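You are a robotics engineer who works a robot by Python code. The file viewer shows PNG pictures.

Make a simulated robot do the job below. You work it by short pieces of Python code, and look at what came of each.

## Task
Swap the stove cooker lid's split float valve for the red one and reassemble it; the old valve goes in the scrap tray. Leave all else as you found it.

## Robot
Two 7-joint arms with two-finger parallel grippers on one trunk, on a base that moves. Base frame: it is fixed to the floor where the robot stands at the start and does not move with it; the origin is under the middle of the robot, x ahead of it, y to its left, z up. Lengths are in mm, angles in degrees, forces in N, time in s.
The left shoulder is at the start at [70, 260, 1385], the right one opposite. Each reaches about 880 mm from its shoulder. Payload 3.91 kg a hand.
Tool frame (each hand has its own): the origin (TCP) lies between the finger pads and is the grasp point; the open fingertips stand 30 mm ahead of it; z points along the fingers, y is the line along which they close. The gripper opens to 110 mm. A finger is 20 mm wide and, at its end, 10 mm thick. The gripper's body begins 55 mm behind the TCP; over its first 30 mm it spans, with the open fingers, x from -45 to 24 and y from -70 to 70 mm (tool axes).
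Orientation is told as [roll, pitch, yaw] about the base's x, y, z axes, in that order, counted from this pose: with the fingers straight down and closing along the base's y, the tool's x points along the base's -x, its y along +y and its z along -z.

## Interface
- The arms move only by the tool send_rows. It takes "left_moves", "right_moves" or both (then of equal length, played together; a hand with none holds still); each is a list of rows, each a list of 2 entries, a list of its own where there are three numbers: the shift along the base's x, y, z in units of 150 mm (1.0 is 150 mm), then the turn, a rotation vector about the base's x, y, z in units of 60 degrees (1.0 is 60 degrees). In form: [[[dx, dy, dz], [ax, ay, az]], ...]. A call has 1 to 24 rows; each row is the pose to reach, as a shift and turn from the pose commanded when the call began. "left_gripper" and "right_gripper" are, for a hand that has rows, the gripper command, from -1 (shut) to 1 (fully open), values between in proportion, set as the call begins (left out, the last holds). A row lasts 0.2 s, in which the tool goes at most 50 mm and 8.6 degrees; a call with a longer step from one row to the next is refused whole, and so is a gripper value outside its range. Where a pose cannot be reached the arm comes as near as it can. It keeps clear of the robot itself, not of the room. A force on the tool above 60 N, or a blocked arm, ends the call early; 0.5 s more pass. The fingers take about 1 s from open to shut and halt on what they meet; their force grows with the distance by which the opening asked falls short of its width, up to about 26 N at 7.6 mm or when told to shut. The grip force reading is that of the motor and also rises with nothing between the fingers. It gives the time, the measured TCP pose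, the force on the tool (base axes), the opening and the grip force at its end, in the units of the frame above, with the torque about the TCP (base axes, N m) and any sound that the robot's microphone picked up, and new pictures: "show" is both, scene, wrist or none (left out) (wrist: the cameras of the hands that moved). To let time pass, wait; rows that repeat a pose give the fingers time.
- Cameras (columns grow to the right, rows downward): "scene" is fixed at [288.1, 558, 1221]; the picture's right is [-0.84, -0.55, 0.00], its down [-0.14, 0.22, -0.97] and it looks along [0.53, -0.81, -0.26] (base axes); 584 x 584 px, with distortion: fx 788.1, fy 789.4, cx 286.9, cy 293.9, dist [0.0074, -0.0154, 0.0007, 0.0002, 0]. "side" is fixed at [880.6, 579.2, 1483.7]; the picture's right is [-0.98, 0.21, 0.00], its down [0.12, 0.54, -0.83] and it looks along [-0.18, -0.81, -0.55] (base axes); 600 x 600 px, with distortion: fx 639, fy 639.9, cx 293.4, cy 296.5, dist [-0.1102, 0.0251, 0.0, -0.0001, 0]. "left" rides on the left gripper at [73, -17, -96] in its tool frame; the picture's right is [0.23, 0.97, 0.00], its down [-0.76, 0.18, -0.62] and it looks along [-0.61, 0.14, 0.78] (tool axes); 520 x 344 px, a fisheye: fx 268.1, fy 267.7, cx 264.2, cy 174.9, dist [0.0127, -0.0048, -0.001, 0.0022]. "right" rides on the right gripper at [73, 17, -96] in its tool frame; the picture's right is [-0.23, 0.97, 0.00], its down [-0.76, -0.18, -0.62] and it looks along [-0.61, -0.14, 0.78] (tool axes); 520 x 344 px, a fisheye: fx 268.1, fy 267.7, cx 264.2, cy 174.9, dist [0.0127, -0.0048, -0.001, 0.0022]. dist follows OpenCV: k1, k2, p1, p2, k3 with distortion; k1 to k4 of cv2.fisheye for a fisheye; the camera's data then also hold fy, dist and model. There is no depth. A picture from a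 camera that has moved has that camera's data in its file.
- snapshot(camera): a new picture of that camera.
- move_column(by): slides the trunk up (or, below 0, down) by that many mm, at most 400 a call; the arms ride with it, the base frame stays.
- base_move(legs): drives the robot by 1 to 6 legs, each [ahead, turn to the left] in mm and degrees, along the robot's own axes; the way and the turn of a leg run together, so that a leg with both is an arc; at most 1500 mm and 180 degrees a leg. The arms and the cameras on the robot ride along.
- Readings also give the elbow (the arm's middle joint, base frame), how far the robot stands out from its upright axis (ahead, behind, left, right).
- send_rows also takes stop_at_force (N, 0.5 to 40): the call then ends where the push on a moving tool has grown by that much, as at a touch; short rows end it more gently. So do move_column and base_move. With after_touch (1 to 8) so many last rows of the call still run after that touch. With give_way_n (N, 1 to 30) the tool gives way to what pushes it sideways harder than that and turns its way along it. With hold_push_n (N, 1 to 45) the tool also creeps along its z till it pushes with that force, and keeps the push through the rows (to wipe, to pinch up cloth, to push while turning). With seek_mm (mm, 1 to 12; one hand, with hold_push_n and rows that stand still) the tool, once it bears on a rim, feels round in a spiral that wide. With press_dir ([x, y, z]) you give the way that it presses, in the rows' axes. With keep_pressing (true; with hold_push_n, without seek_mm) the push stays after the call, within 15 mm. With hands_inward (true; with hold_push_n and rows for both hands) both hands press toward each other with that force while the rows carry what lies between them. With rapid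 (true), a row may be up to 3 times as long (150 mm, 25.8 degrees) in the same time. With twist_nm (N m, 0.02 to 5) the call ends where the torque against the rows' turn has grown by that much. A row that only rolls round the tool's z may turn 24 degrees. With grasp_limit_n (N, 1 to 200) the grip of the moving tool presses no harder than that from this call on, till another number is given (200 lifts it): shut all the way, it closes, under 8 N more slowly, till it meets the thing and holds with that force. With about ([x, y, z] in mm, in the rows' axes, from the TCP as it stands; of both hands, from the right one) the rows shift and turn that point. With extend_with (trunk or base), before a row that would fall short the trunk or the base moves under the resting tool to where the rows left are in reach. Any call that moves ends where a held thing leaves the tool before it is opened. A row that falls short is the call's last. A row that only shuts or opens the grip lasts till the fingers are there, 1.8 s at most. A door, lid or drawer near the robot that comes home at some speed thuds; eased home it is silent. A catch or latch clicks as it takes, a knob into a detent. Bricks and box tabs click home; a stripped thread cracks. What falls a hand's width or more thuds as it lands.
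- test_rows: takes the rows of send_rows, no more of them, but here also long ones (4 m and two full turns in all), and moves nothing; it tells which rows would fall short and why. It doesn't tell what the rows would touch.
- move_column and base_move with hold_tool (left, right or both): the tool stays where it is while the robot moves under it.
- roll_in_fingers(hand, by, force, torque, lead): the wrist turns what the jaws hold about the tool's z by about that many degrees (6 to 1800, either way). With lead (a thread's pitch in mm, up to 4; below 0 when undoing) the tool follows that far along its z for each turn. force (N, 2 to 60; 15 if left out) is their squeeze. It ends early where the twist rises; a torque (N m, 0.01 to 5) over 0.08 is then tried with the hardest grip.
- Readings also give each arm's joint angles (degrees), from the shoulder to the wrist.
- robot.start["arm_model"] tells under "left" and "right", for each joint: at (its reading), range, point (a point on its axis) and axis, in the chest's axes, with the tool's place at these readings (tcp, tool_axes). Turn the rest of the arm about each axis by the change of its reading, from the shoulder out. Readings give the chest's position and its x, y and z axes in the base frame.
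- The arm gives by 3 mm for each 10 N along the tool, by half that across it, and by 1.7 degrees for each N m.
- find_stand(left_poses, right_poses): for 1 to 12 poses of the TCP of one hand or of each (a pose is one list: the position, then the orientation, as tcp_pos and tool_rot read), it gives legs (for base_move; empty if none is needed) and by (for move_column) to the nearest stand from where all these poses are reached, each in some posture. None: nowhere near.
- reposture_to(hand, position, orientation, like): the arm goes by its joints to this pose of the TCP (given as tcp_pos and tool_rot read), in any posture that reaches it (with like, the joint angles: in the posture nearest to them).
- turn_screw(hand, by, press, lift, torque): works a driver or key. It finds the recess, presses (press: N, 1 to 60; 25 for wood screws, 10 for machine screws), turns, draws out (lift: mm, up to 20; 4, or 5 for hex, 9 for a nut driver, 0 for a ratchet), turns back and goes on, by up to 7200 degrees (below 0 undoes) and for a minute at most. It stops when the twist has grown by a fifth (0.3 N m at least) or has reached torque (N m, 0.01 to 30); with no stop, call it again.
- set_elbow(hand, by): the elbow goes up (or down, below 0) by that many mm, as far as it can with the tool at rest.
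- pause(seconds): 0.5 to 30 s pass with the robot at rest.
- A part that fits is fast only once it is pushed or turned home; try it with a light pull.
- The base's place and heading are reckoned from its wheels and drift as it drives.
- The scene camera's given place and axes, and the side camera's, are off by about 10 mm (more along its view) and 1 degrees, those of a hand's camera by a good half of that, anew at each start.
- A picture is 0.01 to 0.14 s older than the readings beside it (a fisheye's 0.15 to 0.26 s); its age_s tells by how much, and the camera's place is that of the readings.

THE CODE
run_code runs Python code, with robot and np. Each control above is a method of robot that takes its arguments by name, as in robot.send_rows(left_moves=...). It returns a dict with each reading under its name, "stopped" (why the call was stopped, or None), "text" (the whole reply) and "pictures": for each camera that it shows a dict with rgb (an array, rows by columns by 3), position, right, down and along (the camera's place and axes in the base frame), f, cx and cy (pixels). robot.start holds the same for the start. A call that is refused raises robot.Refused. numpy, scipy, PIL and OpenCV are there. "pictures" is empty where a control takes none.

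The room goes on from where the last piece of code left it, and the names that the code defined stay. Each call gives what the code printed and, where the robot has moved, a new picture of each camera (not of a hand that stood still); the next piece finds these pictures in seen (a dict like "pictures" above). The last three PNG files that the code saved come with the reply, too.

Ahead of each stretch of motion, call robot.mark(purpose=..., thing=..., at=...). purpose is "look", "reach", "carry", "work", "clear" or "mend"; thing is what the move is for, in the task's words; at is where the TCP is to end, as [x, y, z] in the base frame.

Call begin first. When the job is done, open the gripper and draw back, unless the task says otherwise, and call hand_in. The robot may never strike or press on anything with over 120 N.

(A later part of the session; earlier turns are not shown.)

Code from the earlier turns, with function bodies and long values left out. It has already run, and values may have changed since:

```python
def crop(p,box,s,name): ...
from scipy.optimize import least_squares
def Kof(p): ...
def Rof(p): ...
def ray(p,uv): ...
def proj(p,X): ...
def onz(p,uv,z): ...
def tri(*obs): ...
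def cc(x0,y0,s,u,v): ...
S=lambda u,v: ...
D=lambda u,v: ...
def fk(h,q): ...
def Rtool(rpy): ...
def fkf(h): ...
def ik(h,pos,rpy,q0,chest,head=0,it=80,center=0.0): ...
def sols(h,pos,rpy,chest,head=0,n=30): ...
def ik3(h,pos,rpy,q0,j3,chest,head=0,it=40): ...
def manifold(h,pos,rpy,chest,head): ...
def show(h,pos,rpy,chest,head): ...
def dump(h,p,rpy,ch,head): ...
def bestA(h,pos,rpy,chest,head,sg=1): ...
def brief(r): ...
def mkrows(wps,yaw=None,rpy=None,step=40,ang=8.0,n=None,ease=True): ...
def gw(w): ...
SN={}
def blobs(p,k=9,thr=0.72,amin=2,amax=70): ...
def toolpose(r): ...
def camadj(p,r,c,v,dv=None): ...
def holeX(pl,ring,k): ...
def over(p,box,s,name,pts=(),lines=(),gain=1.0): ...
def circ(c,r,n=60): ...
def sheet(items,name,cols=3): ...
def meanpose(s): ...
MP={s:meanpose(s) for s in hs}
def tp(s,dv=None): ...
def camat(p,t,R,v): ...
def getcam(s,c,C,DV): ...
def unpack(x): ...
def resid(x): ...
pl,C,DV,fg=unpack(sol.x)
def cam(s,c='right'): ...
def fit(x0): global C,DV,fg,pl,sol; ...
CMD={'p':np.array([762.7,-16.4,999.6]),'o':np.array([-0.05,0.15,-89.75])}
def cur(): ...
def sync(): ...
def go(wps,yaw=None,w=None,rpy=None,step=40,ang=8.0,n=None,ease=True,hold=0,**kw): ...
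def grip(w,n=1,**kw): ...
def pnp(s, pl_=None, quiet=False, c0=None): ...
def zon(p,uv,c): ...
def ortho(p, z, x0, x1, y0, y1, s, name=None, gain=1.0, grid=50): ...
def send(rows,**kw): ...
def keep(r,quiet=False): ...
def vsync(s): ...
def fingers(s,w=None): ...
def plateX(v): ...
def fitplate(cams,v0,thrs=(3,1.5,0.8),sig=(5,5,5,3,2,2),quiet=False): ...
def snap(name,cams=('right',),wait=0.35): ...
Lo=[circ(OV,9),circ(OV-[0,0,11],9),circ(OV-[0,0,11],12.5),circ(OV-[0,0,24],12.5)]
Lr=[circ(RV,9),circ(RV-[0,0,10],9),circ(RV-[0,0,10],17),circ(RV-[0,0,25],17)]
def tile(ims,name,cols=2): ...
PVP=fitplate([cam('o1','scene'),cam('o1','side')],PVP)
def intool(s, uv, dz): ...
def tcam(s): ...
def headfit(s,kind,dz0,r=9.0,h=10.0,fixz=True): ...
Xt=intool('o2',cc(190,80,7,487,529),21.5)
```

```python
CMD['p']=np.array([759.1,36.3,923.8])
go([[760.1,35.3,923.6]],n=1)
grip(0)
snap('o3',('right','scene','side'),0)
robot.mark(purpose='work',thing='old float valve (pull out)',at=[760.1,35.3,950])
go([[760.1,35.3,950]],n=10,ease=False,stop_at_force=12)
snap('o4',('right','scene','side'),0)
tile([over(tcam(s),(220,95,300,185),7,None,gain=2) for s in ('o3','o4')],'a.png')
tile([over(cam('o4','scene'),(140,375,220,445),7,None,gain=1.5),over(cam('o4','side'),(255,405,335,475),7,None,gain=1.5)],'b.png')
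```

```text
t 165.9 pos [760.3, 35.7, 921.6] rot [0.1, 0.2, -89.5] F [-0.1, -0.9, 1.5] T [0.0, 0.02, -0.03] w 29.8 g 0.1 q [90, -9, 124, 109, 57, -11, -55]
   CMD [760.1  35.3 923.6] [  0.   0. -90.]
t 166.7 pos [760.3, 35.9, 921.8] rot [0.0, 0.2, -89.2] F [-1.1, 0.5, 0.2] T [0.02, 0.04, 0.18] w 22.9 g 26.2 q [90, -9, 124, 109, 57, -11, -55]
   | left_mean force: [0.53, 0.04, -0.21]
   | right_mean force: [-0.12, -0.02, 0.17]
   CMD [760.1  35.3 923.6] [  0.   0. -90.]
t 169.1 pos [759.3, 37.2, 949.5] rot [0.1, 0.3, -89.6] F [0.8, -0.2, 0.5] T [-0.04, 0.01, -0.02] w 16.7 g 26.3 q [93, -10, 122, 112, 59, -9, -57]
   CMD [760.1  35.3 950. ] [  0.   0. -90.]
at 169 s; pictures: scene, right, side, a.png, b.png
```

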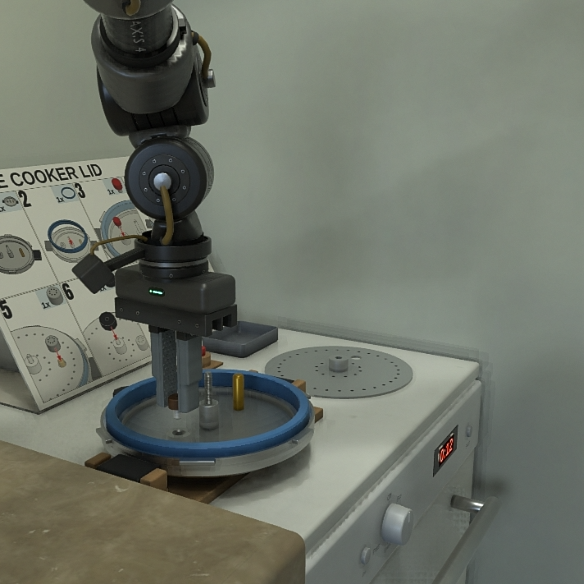

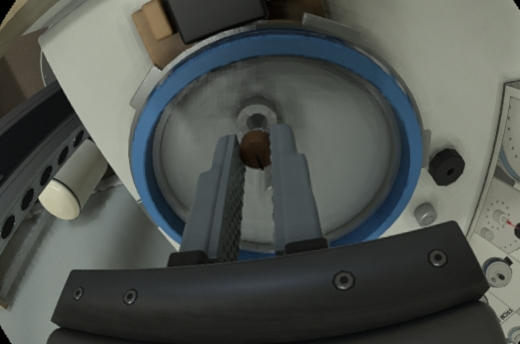

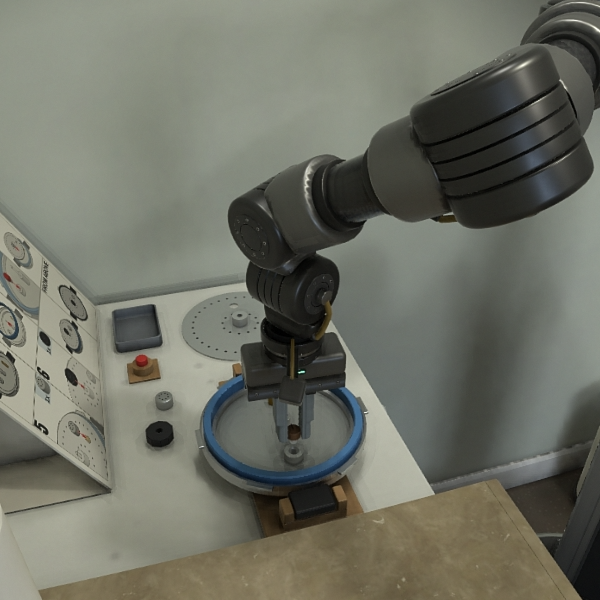

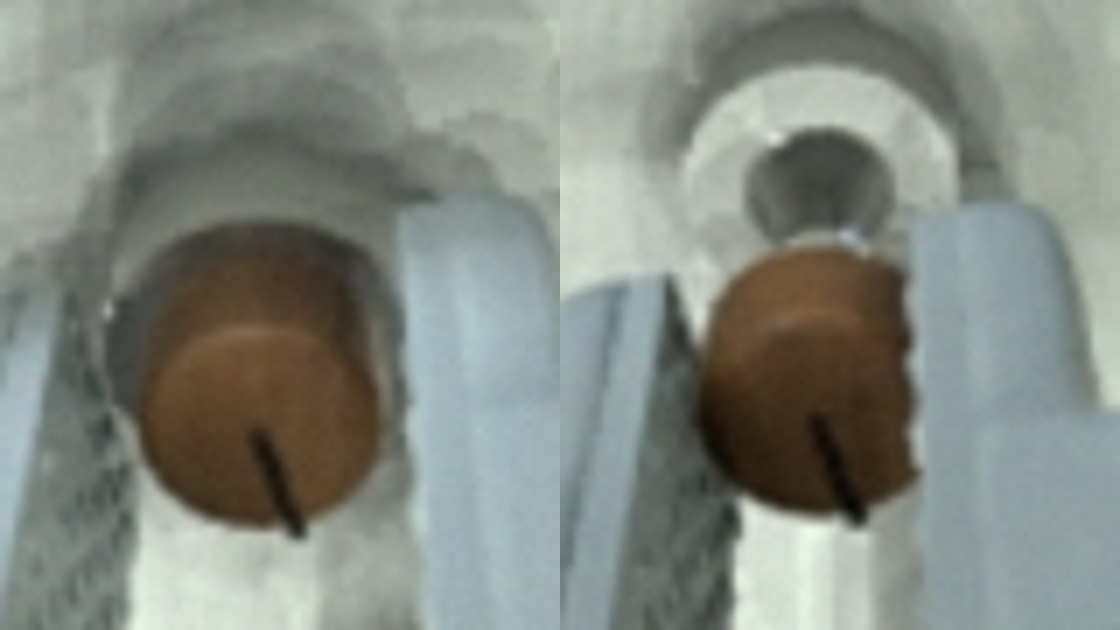

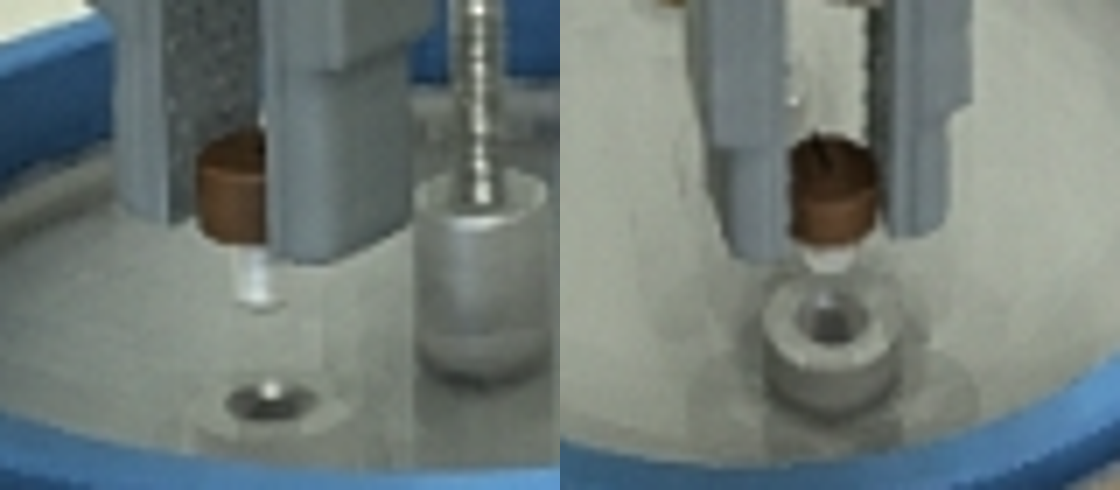

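```python
sc,sd_=cam('o4','scene'),cam('o4','side')
SEAT,e=tri((sc,cc(140,375,7,270,404)),(sd_,cc(255,405,7,828-560,322))); print('seat',SEAT,e)
print('stem end',tri((sc,cc(140,375,7,256,302)),(sd_,cc(255,405,7,828-560,260))))
robot.mark(purpose='carry',thing='old float valve',at=[951,-315,897])
rows=mkrows([[785,28,975],[870,-110,985],[940,-280,950],[951,-315,920],[951,-315,897]],step=36)
tr=robot.test_rows(right_moves=rows)['text']; print(tr)
if 'every row is in reach' in tr:
    send(rows)
    snap('o5',('right','scene','side'),0)
    tile([over(cam('o5','scene'),(190,295,290,375),6,None,gain=1.3),over(cam('o5','side'),(90,280,190,360),6,None,gain=1.3)],'b.png')
```

```text
seat [760.7  35.2 891.6] [0.2, 0.2]
stem end (array([761. ,  36.5, 907.7]), [0.4, 0.4])
every row is in reach
t 173.3 pos [950.6, -314.2, 899.7] rot [0.1, 0.3, -89.6] F [0.0, 0.4, -0.9] T [0.0, -0.01, -0.02] w 16.7 g 26.0 q [71, 58, 145, 29, 60, 27, -57]
   CMD [ 951. -315.  897.] [  0.   0. -90.]
at 173 s; pictures: scene, right, side, b.png
```

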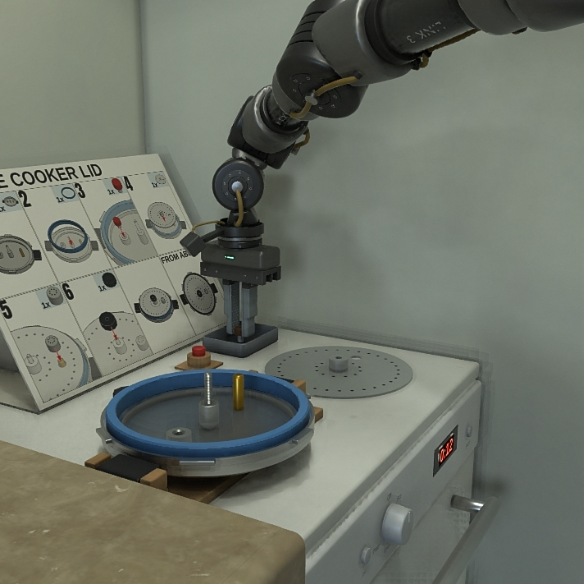

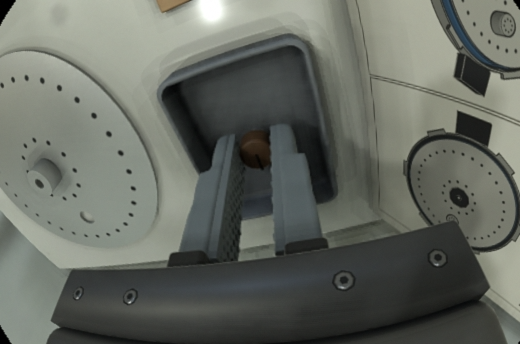

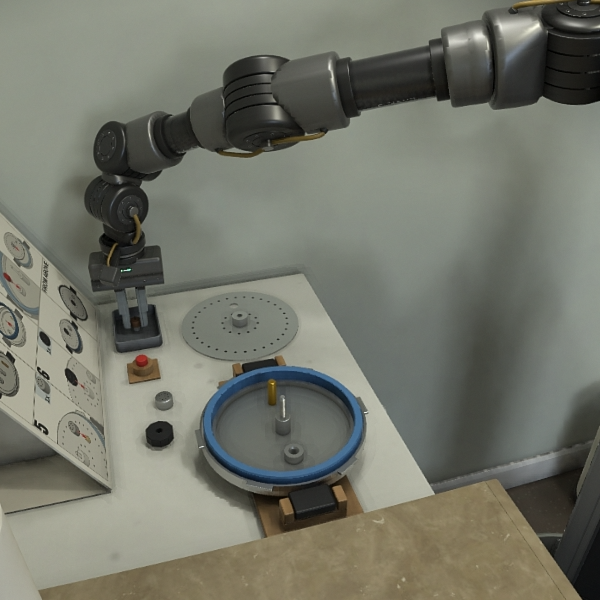

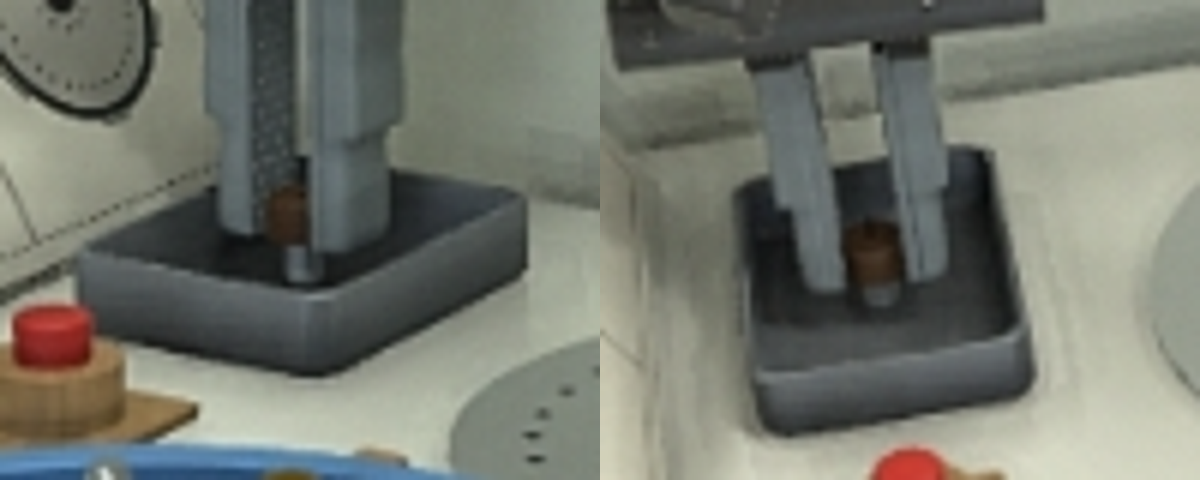

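```python
go([[951,-315,894.5]],n=1)
robot.mark(purpose='clear',thing='old float valve',at=[951,-315,925])
grip(30)
robot.mark(purpose='reach',thing='red float valve',at=[944.5,-212.8,899.2])
go([[951,-313,918],[947,-260,935],[944.5,-215,928],[944.5,-212.8,915]],step=22,hold=2)
snap('r1',('right','scene','side'),0)
print(tp('r1')[0])
over(cam('r1'),(190,80,330,220),7,'a.png',lines=Lr[:2]+fingers('r1'),gain=1.5)
tile([over(cam('r1','scene'),(160,300,240,380),7,None,lines=fingers('r1'),gain=1.4),over(cam('r1','side'),(100,305,180,385),7,None,lines=fingers('r1'),gain=1.4)],'b.png')
```

```text
t 173.9 pos [950.2, -316.2, 896.3] rot [0.1, 0.3, -89.5] F [-0.8, 0.4, 1.7] T [0.01, -0.01, 0.0] w 16.7 g 26.3 q [68, 58, 147, 25, 61, 27, -54]
   CMD [ 951.  -315.   894.5] [  0.   0. -90.]
t 174.6 pos [950.5, -316.2, 895.9] rot [0.1, 0.3, -89.5] F [-0.6, -1.1, 0.0] T [0.02, -0.03, 0.0] w 30.2 g 0.1 q [68, 58, 147, 25, 61, 27, -54]
   | left_mean force: [0.25, 0.09, 0.23]
   | right_mean force: [-0.38, -0.17, 0.44]
   CMD [ 951.  -315.   894.5] [  0.   0. -90.]
t 177.1 pos [944.0, -212.3, 913.6] rot [0.1, 0.3, -89.5] F [-0.5, 0.0, -0.8] T [0.01, 0.01, -0.01] w 30.2 g 0.0 q [80, 37, 119, 53, 67, 6, -52]
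   | left_mean force: [0.37, -0.06, 0.03]
   | right_mean force: [0.12, -0.1, -0.09]
   CMD [ 944.5 -212.8  915. ] [  0.   0. -90.]
[ 943.997 -213.011  913.798]
at 177 s; pictures: scene, right, side, a.png, b.png
```

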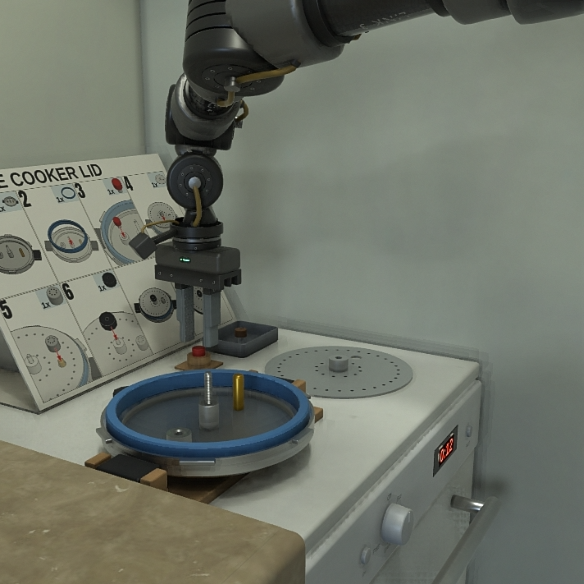

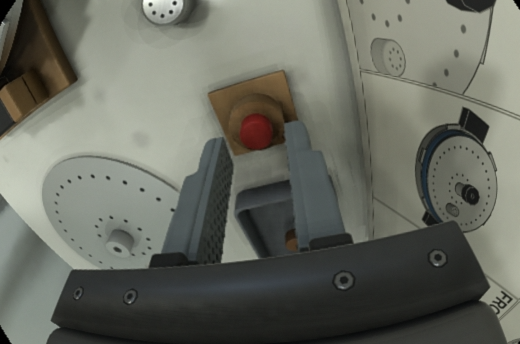

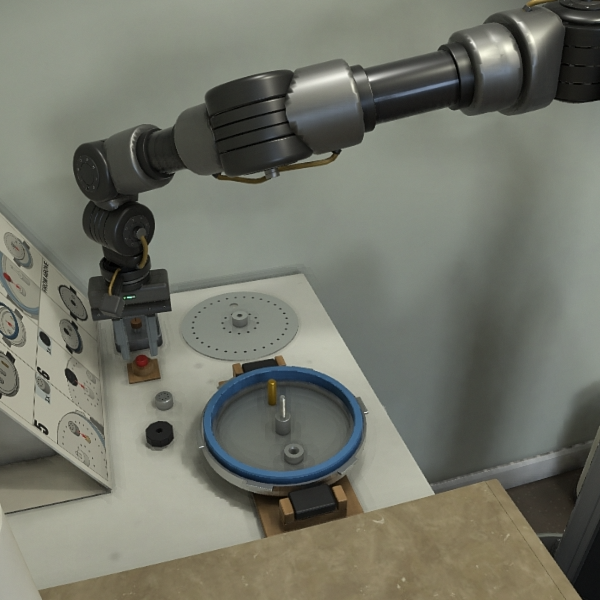

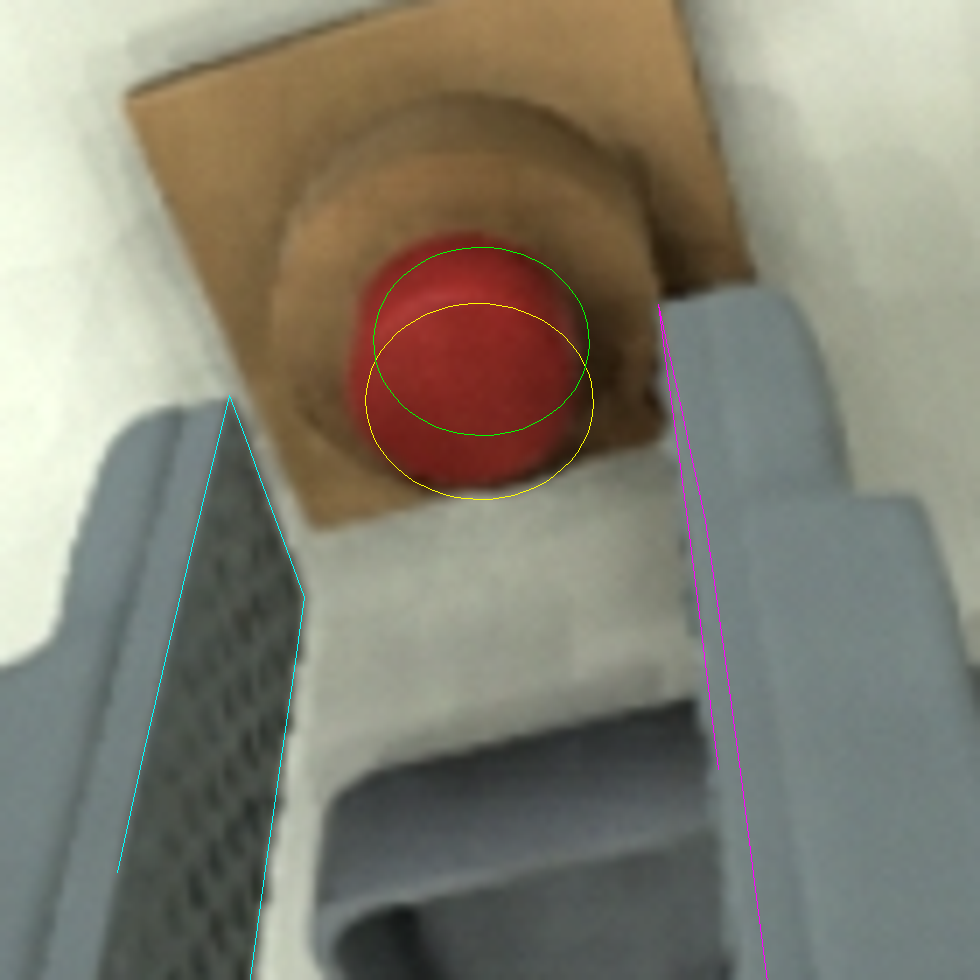

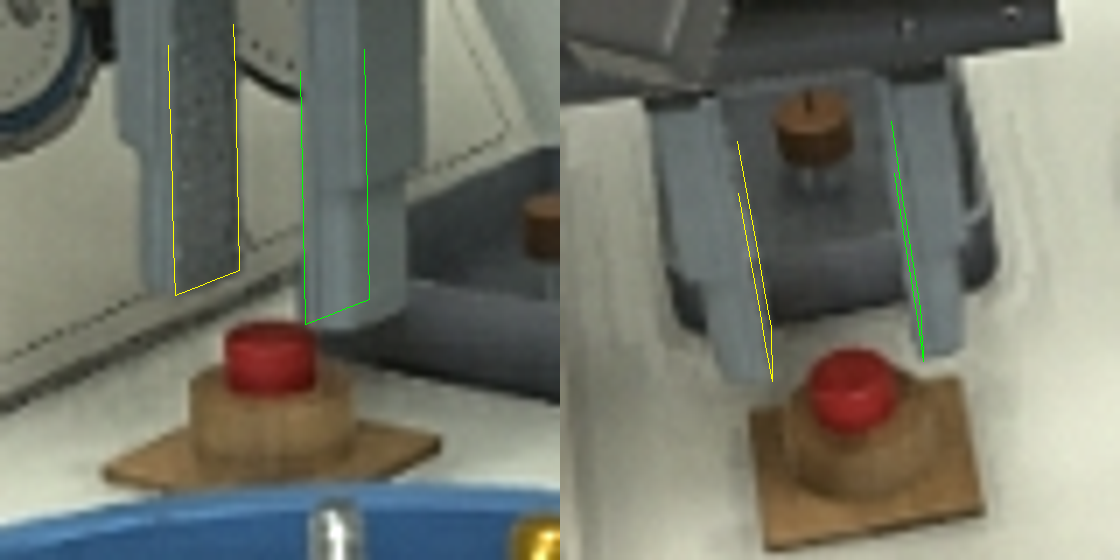

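```python
Xt=intool('r1',cc(190,80,7,464.5,390),37.7); print(Xt)
tgt=CMD['p']+np.array([Xt[1],Xt[0],-(37.7-22.8)])
go([tgt],n=4,w=26,hold=2)
snap('r2',('right','scene','side'),0)
print(tp('r2')[0])
X2=np.array([0,0,22.8])
over(tcam('r2'),(225,115,290,180),13,'a.png',lines=[circ(X2,9),circ(X2+[0,0,10],9)],gain=1.6)
tile([over(cam('r2','scene'),(175,325,225,375),11,None,lines=fingers('r2'),gain=1.4),over(cam('r2','side'),(115,335,165,385),11,None,lines=fingers('r2'),gain=1.4)],'b.png')
```

```text
[ 1.59  -0.366 37.7  ]
t 178.4 pos [943.2, -211.1, 900.6] rot [0.1, 0.3, -89.6] F [0.5, 0.8, 0.3] T [0.02, 0.0, 0.0] w 26.6 g 0.1 q [78, 37, 120, 51, 66, 6, -50]
   | left_mean force: [-0.37, -0.02, 0.41]
   | right_mean force: [-0.13, -0.37, -0.12]
   CMD [ 944.13 -211.21  900.1 ] [  0.   0. -90.]
[ 943.808 -211.787  901.253]
at 178 s; pictures: scene, right, side, a.png, b.png
```

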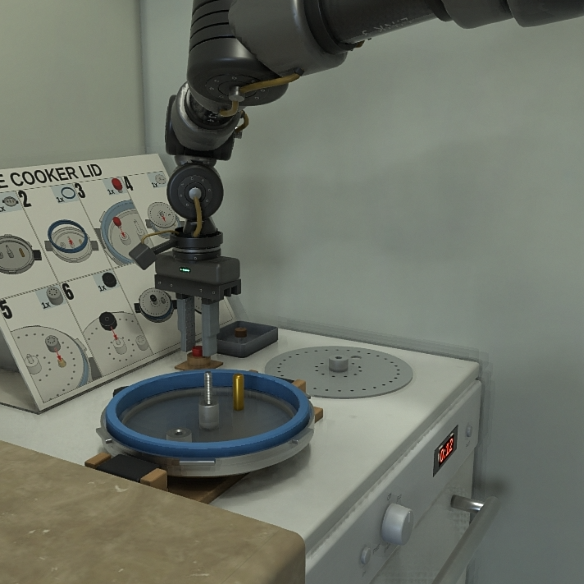

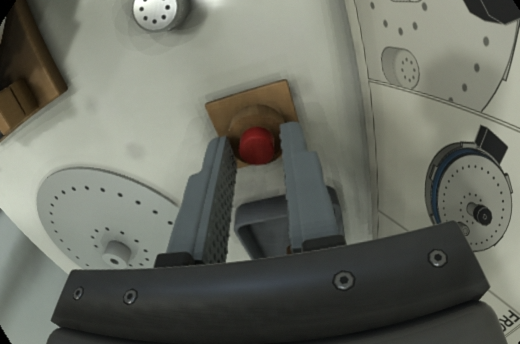

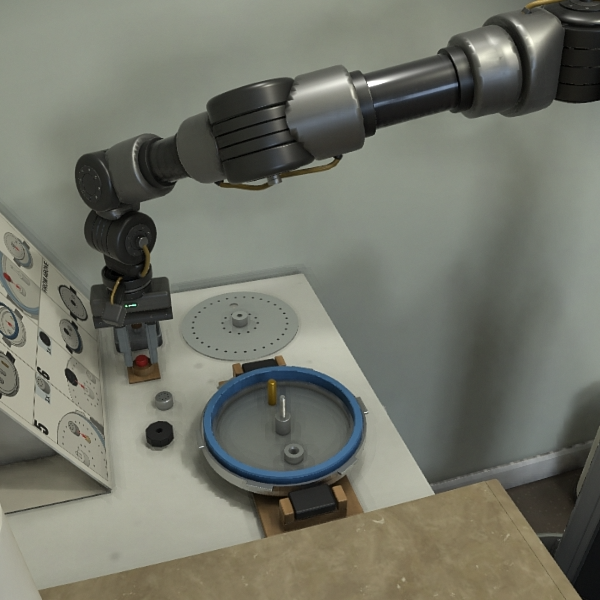

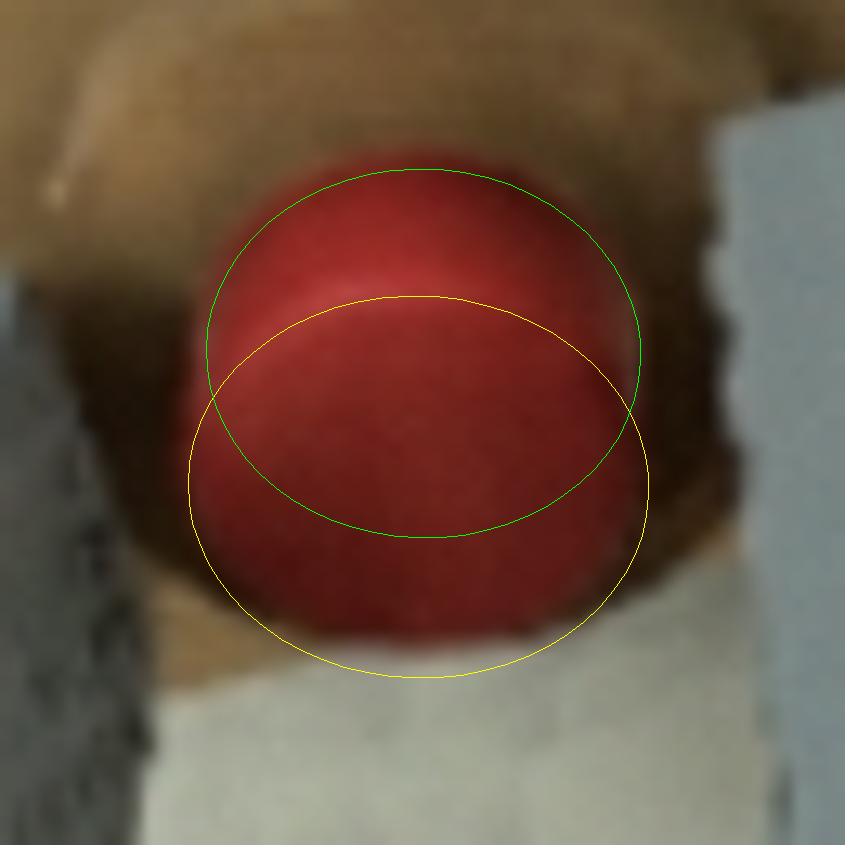

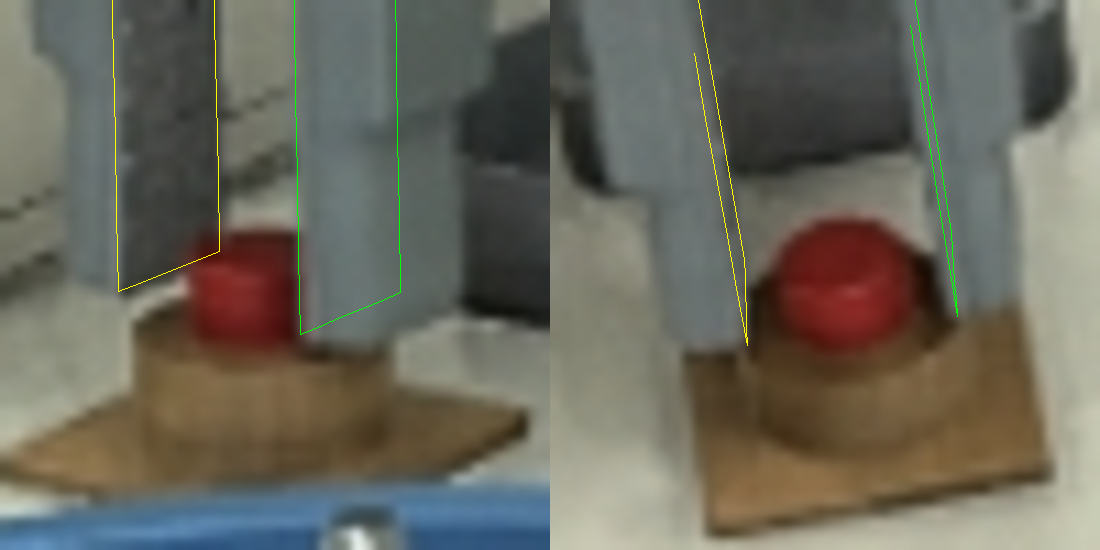

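```python
go([CMD['p']+[-0.2,0,-1.7]],n=1,w=0,hold=4)
snap('r3',('right','scene','side'),0)
robot.mark(purpose='carry',thing='red float valve',at=[760.6,35.2,924.5])
go([CMD['p']+[0,0,22]],n=7,ease=False,stop_at_force=10)
snap('r4',('right','scene','side'),0)
tile([over(tcam(s),(225,115,290,180),9,None,lines=[circ(X2,9),circ(X2+[0,0,10],9)],gain=1.6) for s in ('r3','r4')],'a.png')
tile([over(cam('r4','scene'),(170,310,230,375),9,None,gain=1.4),over(cam('r4','side'),(110,320,170,385),9,None,gain=1.4)],'b.png')
```

```text
t 179.5 pos [942.7, -211.1, 898.9] rot [0.1, 0.3, -89.5] F [-0.6, -0.2, 0.9] T [0.03, 0.01, 0.02] w 16.4 g 26.1 q [77, 37, 121, 51, 66, 6, -50]
   | left_mean force: [0.1, -0.23, 0.2]
   | right_mean force: [-0.49, 0.25, 0.22]
   CMD [ 943.93 -211.21  898.4 ] [  0.   0. -90.]
t 181.3 pos [944.6, -210.9, 920.2] rot [0.1, 0.3, -89.6] F [0.7, 0.2, -0.4] T [-0.05, 0.02, 0.01] w 16.4 g 26.3 q [80, 36, 118, 54, 68, 6, -52]
   CMD [ 943.93 -211.21  920.4 ] [  0.   0. -90.]
at 181 s; pictures: scene, right, side, a.png, b.png
```

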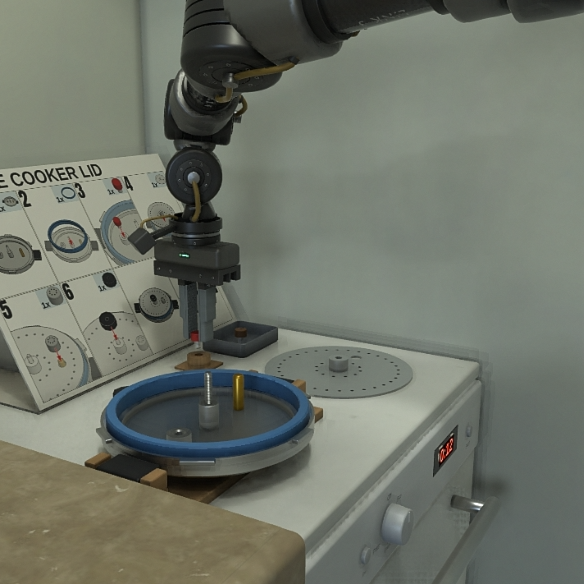

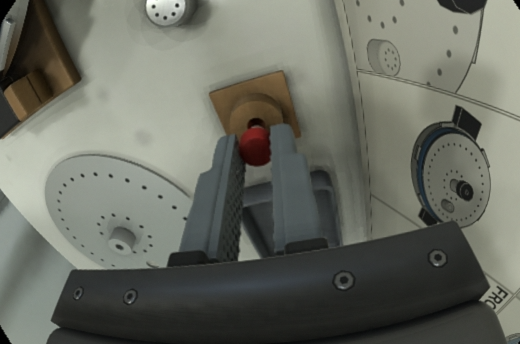

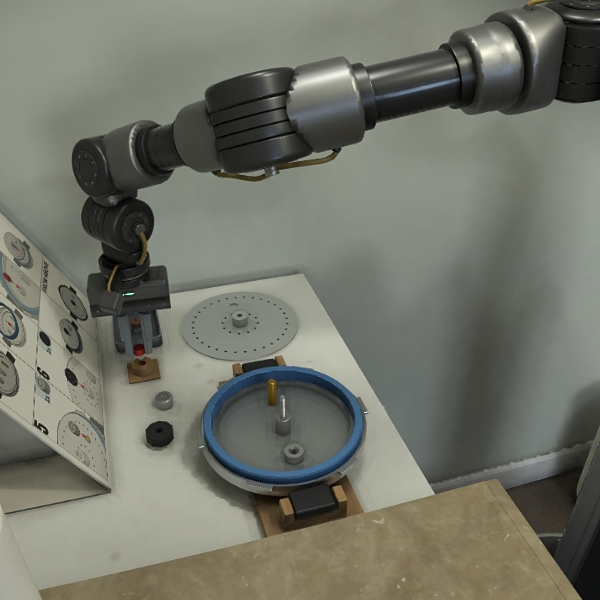

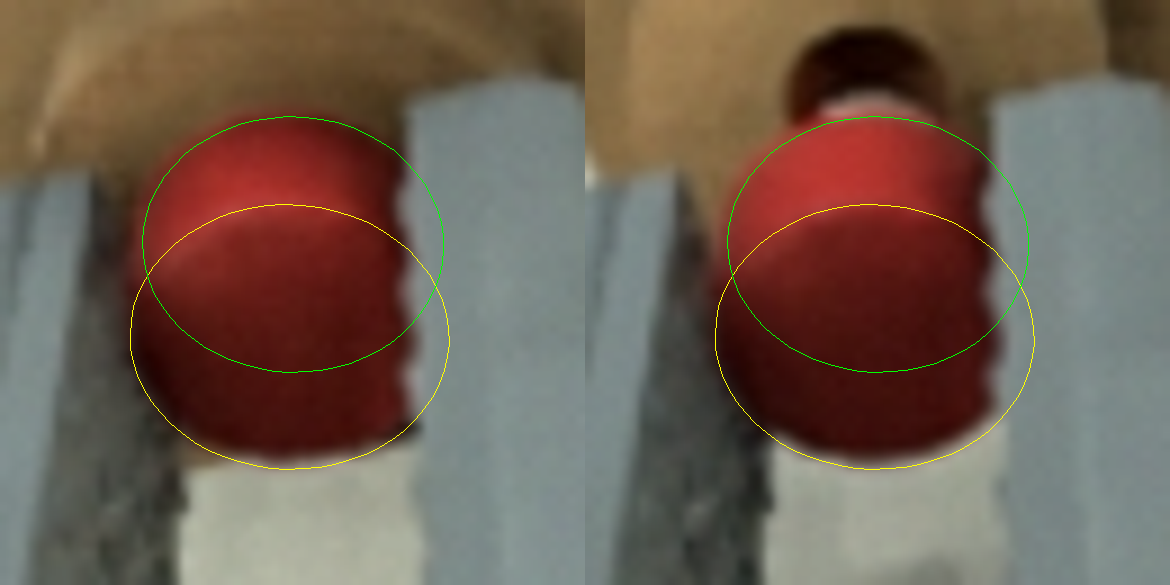

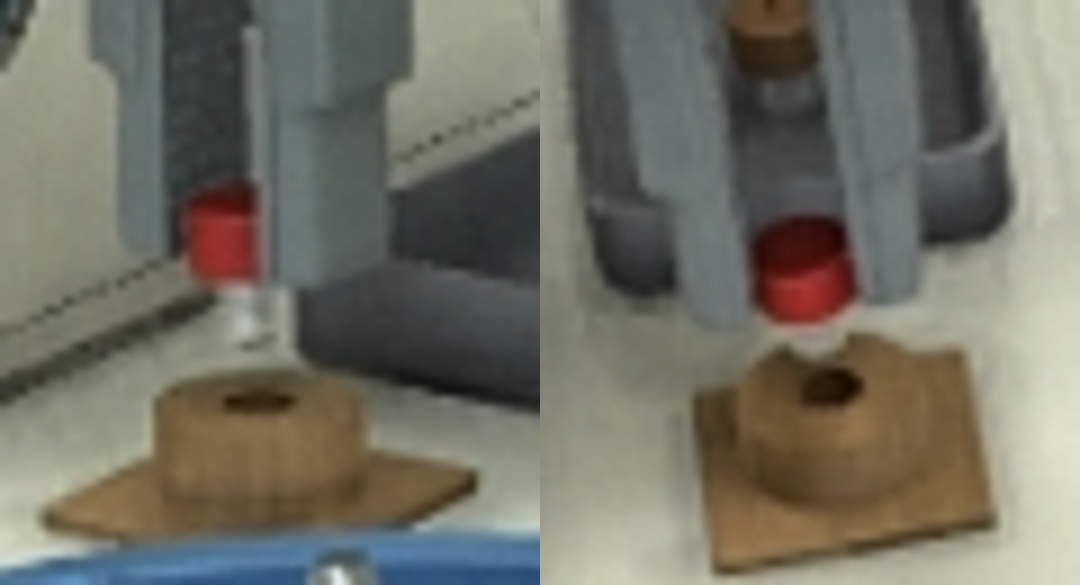

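```python
go([[935,-195,950],[880,-110,978],[800,8,978],[764,33,963],[760.6,35.2,950],[760.6,35.2,941]],step=30,hold=3)
snap('r5',('right','scene','side'),0)
print(tp('r5')[0])
sc,sd_=cam('r5','scene'),cam('r5','side')
Ls=[circ(SEAT,12.5),circ(SEAT,6.3)]
tile([over(tcam('r5'),(225,95,290,175),9,None,gain=1.6),over(tcam('o4'),(225,95,290,175),9,None,gain=1.6)],'a.png')
tile([over(sc,(155,390,205,445),11,None,lines=Ls[1:],gain=1.5),over(sd_,(270,415,320,470),11,None,lines=Ls[1:],gain=1.5)],'b.png')
```

```text
t 185.2 pos [761.2, 36.0, 941.6] rot [0.1, 0.3, -89.5] F [0.0, 0.3, 0.3] T [-0.01, 0.0, -0.04] w 16.4 g 26.0 q [90, -11, 118, 112, 63, -10, -56]
   | left_mean force: [0.03, -0.02, 0.12]
   | right_mean force: [0.19, 0.24, -0.39]
   CMD [760.6  35.2 941. ] [  0.   0. -90.]
[761.165  35.434 941.79 ]
at 185 s; pictures: scene, right, side, a.png, b.png
```

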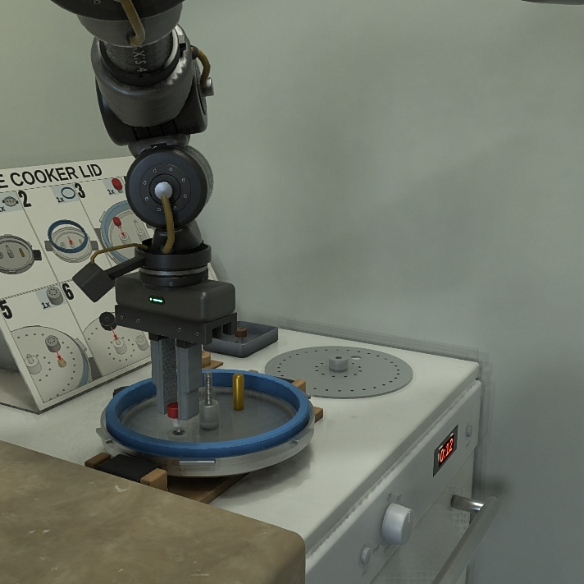

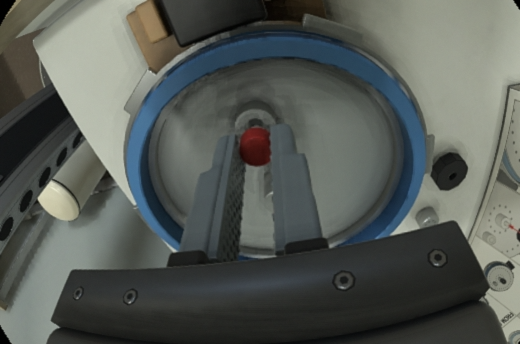

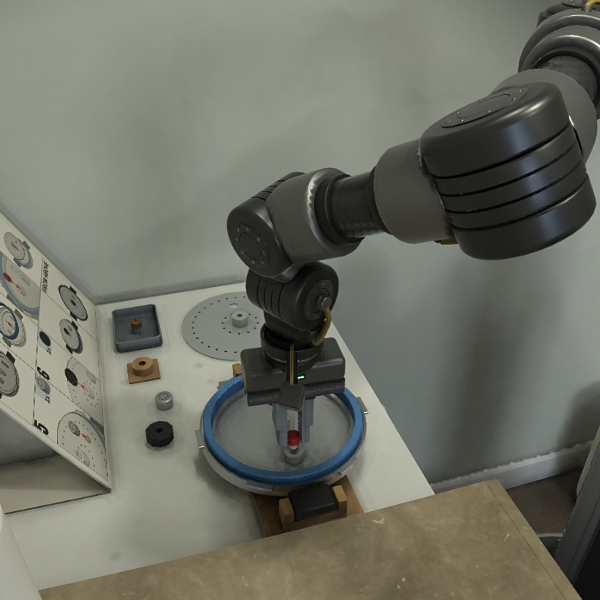

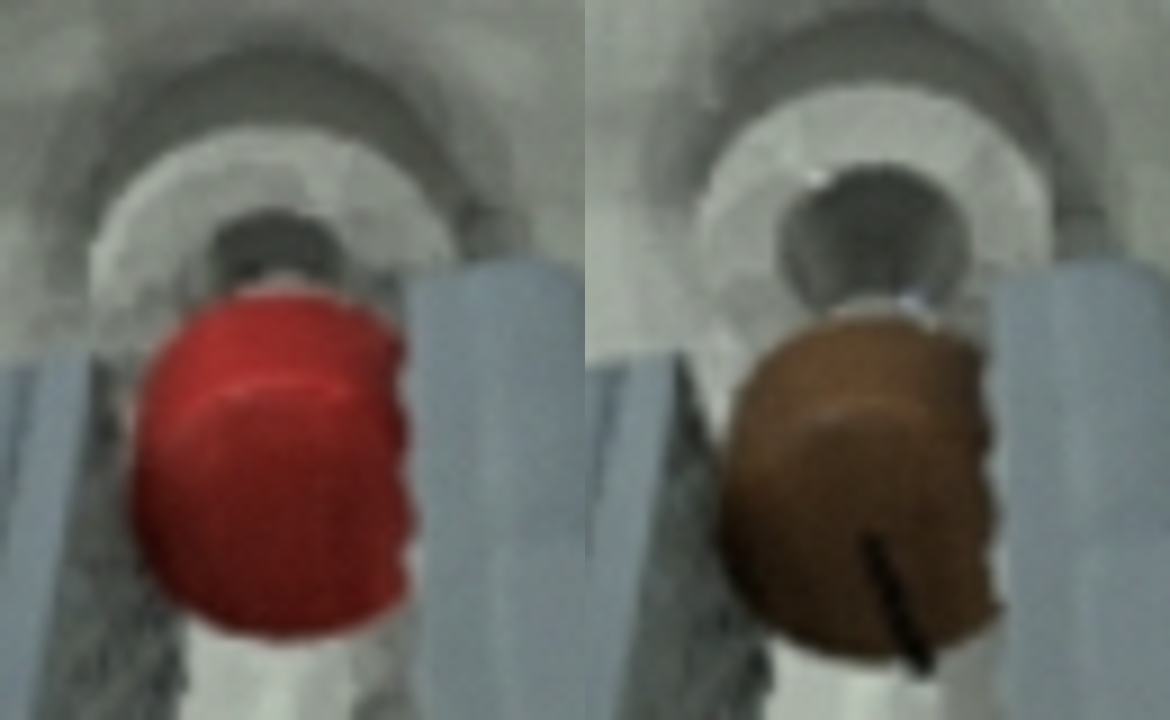

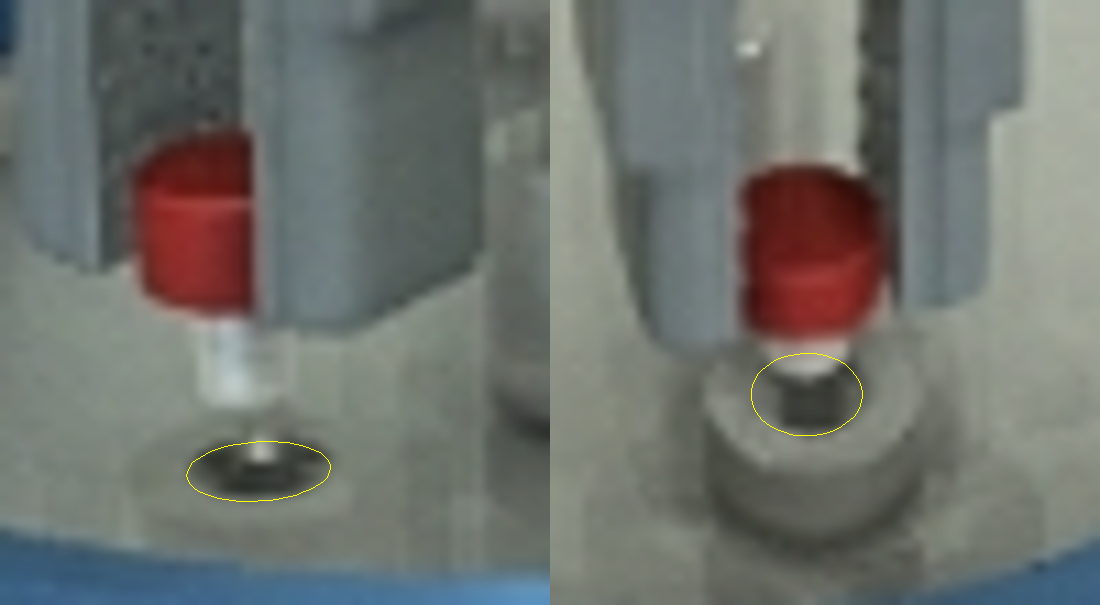

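```python
def fitcirc(p,uvs,z,c0,r=None):
    X=np.array([p['position']+d*(z-p['position'][2])/d[2] for d in ray(p,uvs)])[:,:2]
    if r is None: f=least_squares(lambda v:np.linalg.norm(X-v[:2],axis=1)-v[2],[*c0,10])
    else: f=least_squares(lambda v:np.linalg.norm(X-v[:2],axis=1)-r,c0)
    return f.x,np.abs(f.fun).max().round(2)
E=[cc(225,95,9,*q) for q in [(91,270),(110,210),(160,160),(220,131),(280,124),(340,135),(400,170),(440,215),(456,255)]]
print('seat in tool',fitcirc(tcam('r5'),E,49.8,[0,0]))
E=[cc(225,95,9,*q) for q in [(133,500),(150,570),(200,620),(285,641),(360,622),(200,415),(285,385),(365,408)]]
print('head in tool',fitcirc(tcam('r5'),E,23.5,[0,0]))
print('stem end',tri((sc,cc(155,390,11,244,392)),(sd_,cc(270,415,11,807-550,352))),'head top',tri((sc,cc(155,390,11,236,168)),(sd_,cc(270,415,11,810-550,216))))
print('seat',tri((sc,cc(155,390,11,258,471)),(sd_,cc(270,415,11,813-550,394))))
```

```text
seat in tool (array([ 0.448, -1.47 , 12.146]), np.float64(0.09))
head in tool (array([-0.189, -0.342,  8.603]), np.float64(0.31))
stem end (array([760.9,  36.4, 899.6]), [0.1, 0.1]) head top (array([760.6,  36.7, 921.1]), [0.3, 0.3])
seat (array([760.1,  35.8, 892.1]), [0.1, 0.1])
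at 185 s; pictures: none, as the robot has not moved
```

```python
robot.mark(purpose='work',thing='red float valve (seat it)',at=[759.7,35.3,925])
p=CMD['p'].copy()
rows=[[[-0.95/150,0.1/150,-dz/150],[0,0,0]] for dz in (2,4,6,8,10,12,14,15.5,17,18.5,20)]
send(rows,stop_at_force=5)
snap('r6',('right','scene','side'),0)
sc,sd_=cam('r6','scene'),cam('r6','side')
tile([over(sc,(155,390,205,445),11,None,lines=Lo[:2],gain=1.5),over(sd_,(270,415,320,470),11,None,lines=Lo[:2],gain=1.5)],'b.png')
over(tcam('r6'),(225,95,290,175),9,'a.png',gain=1.6)
```

```text
t 188.0 pos [759.8, 36.5, 923.0] rot [0.1, 0.3, -89.5] F [-0.3, 0.4, 0.7] T [-0.02, 0.0, 0.0] w 16.4 g 26.3 q [88, -11, 119, 110, 62, -11, -55]
   | stopped in row 11 (right hand): the force on the tool changed by as much as was asked; the commanded pose now lies on the row's line, as far along as the tool got
   CMD [759.65  35.3  923.  ] [  0.   0. -90.]
at 188 s; pictures: scene, right, side, b.png, a.png
```

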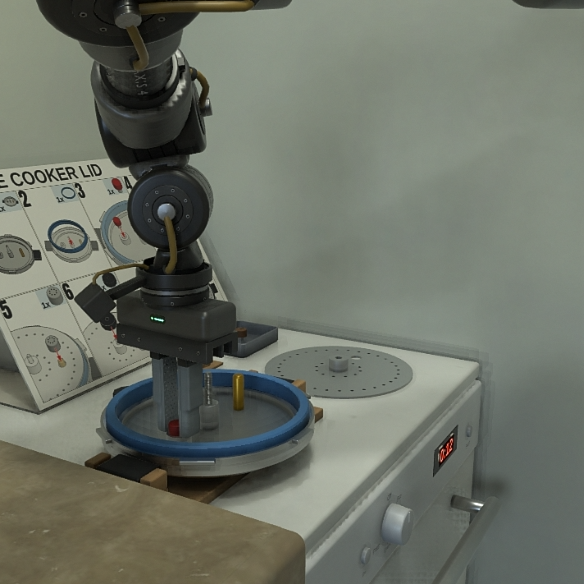

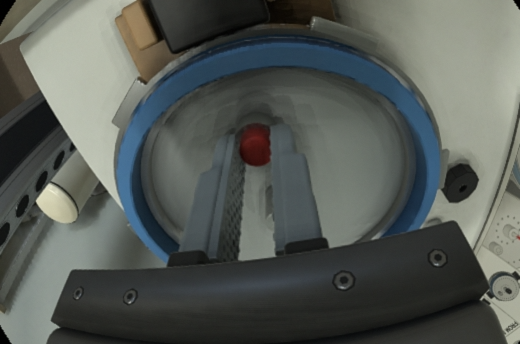

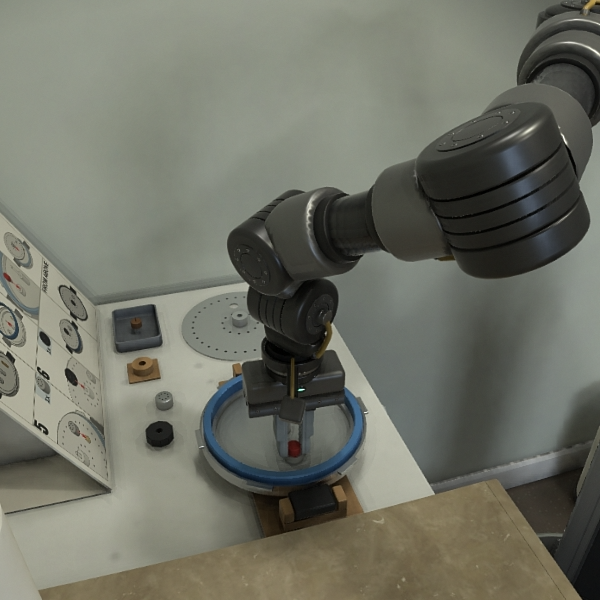

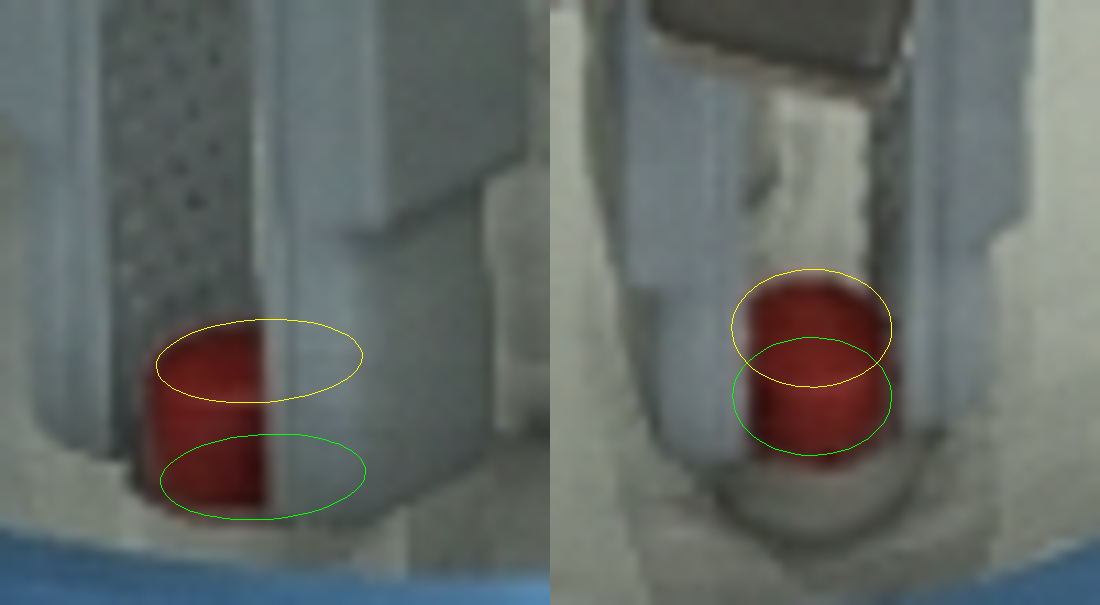

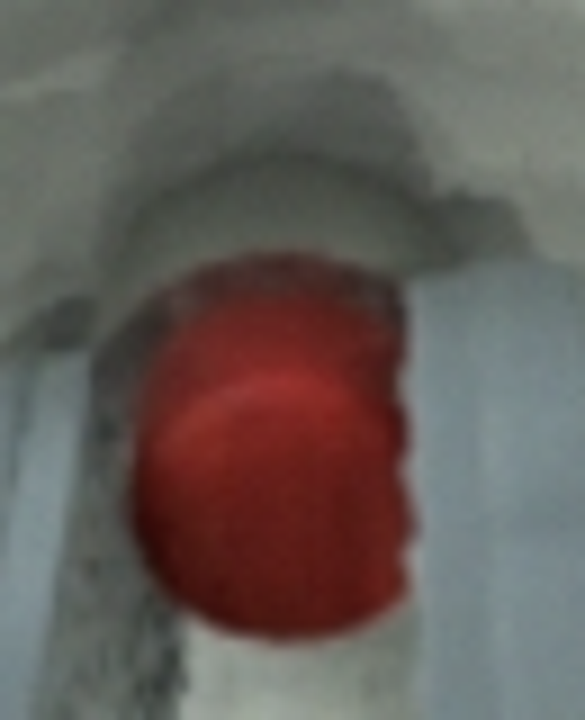

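```python
robot.mark(purpose='clear',thing='red float valve',at=[759.7,35.3,965])
grip(35)
robot.mark(purpose='reach',thing='cover plate',at=[780,-305.5,885])
go([[759.7,35.3,958],[761,15,984],[766,-60,992],[775,-240,965],[779.5,-304,925],[779.5,-305.5,903]],step=36,hold=2)
snap('q1',('right','scene','side'),0)
sc,sd_=cam('q1','scene'),cam('q1','side')
def plate_in_tool(s,v0):
    # v: plate centre in a frame at the TCP with base-like axes (tool at yaw -90, level)
    p=camat(SN[s]['right'],np.zeros(3),Rtool([0,0,-90]),C['right'])
    return fitplate([p],v0,thrs=(9,3,1.0),sig=(5,5,5,3,1,1))
print('as first gripped'); G0=plate_in_tool('p4',[0,1,-32.6,0,0,0]); plate_in_tool('p5',G0); plate_in_tool('p6',G0); plate_in_tool('p7',G0)
print('now'); G1=plate_in_tool('q1',[0,0,-51,-0.5,0,0])
tile([over(sc,(160,405,200,445),14,None,lines=Lo,gain=1.5),over(sd_,(274,432,314,472),14,None,lines=Lo,gain=1.5)],'a.png')
sheet([(SN['q1']['scene'],(190,365,255,435),9,1.4),(SN['q1']['side'],(250,372,315,442),9,1.4)],'b.png',2)
```

```text
t 188.5 pos [760.0, 36.5, 922.8] rot [0.1, 0.3, -89.5] F [0.4, 0.5, -0.3] T [0.0, -0.03, -0.01] w 35.1 g 0.0 q [88, -11, 119, 110, 62, -11, -55]
   | left_mean force: [0.23, 0.03, -0.17]
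   | right_mean force: [0.35, -0.06, 0.32]
   CMD [759.65  35.3  923.  ] [  0.   0. -90.]
t 192.3 pos [778.0, -307.9, 904.5] rot [0.1, 0.3, -89.6] F [0.1, -0.4, 0.2] T [0.02, -0.02, -0.02] w 35.1 g 0.2 q [83, 40, 120, 94, 65, -7, -92]
   | left_mean force: [-0.04, 0.35, 0.17]
   | right_mean force: [0.18, -0.43, -0.16]
   CMD [ 779.5 -305.5  903. ] [  0.   0. -90.]
as first gripped
plate [  0.1    0.97 -32.74  -0.53  -0.1   -0.16] n [30] rms 0.1
plate [  0.11   0.96 -32.74  -0.57  -0.1   -0.15] n [30] rms 0.1
plate [  0.11   0.89 -32.69  -1.24  -0.09  -0.18] n [30] rms 0.11
plate [ -0.04   1.   -32.44  -1.36  -0.08  -0.19] n [27] rms 0.1
now
plate [  0.32   3.71 -50.97  -1.32  -0.24  -0.01] n [30] rms 0.11
at 192 s; pictures: scene, right, side, a.png, b.png
```

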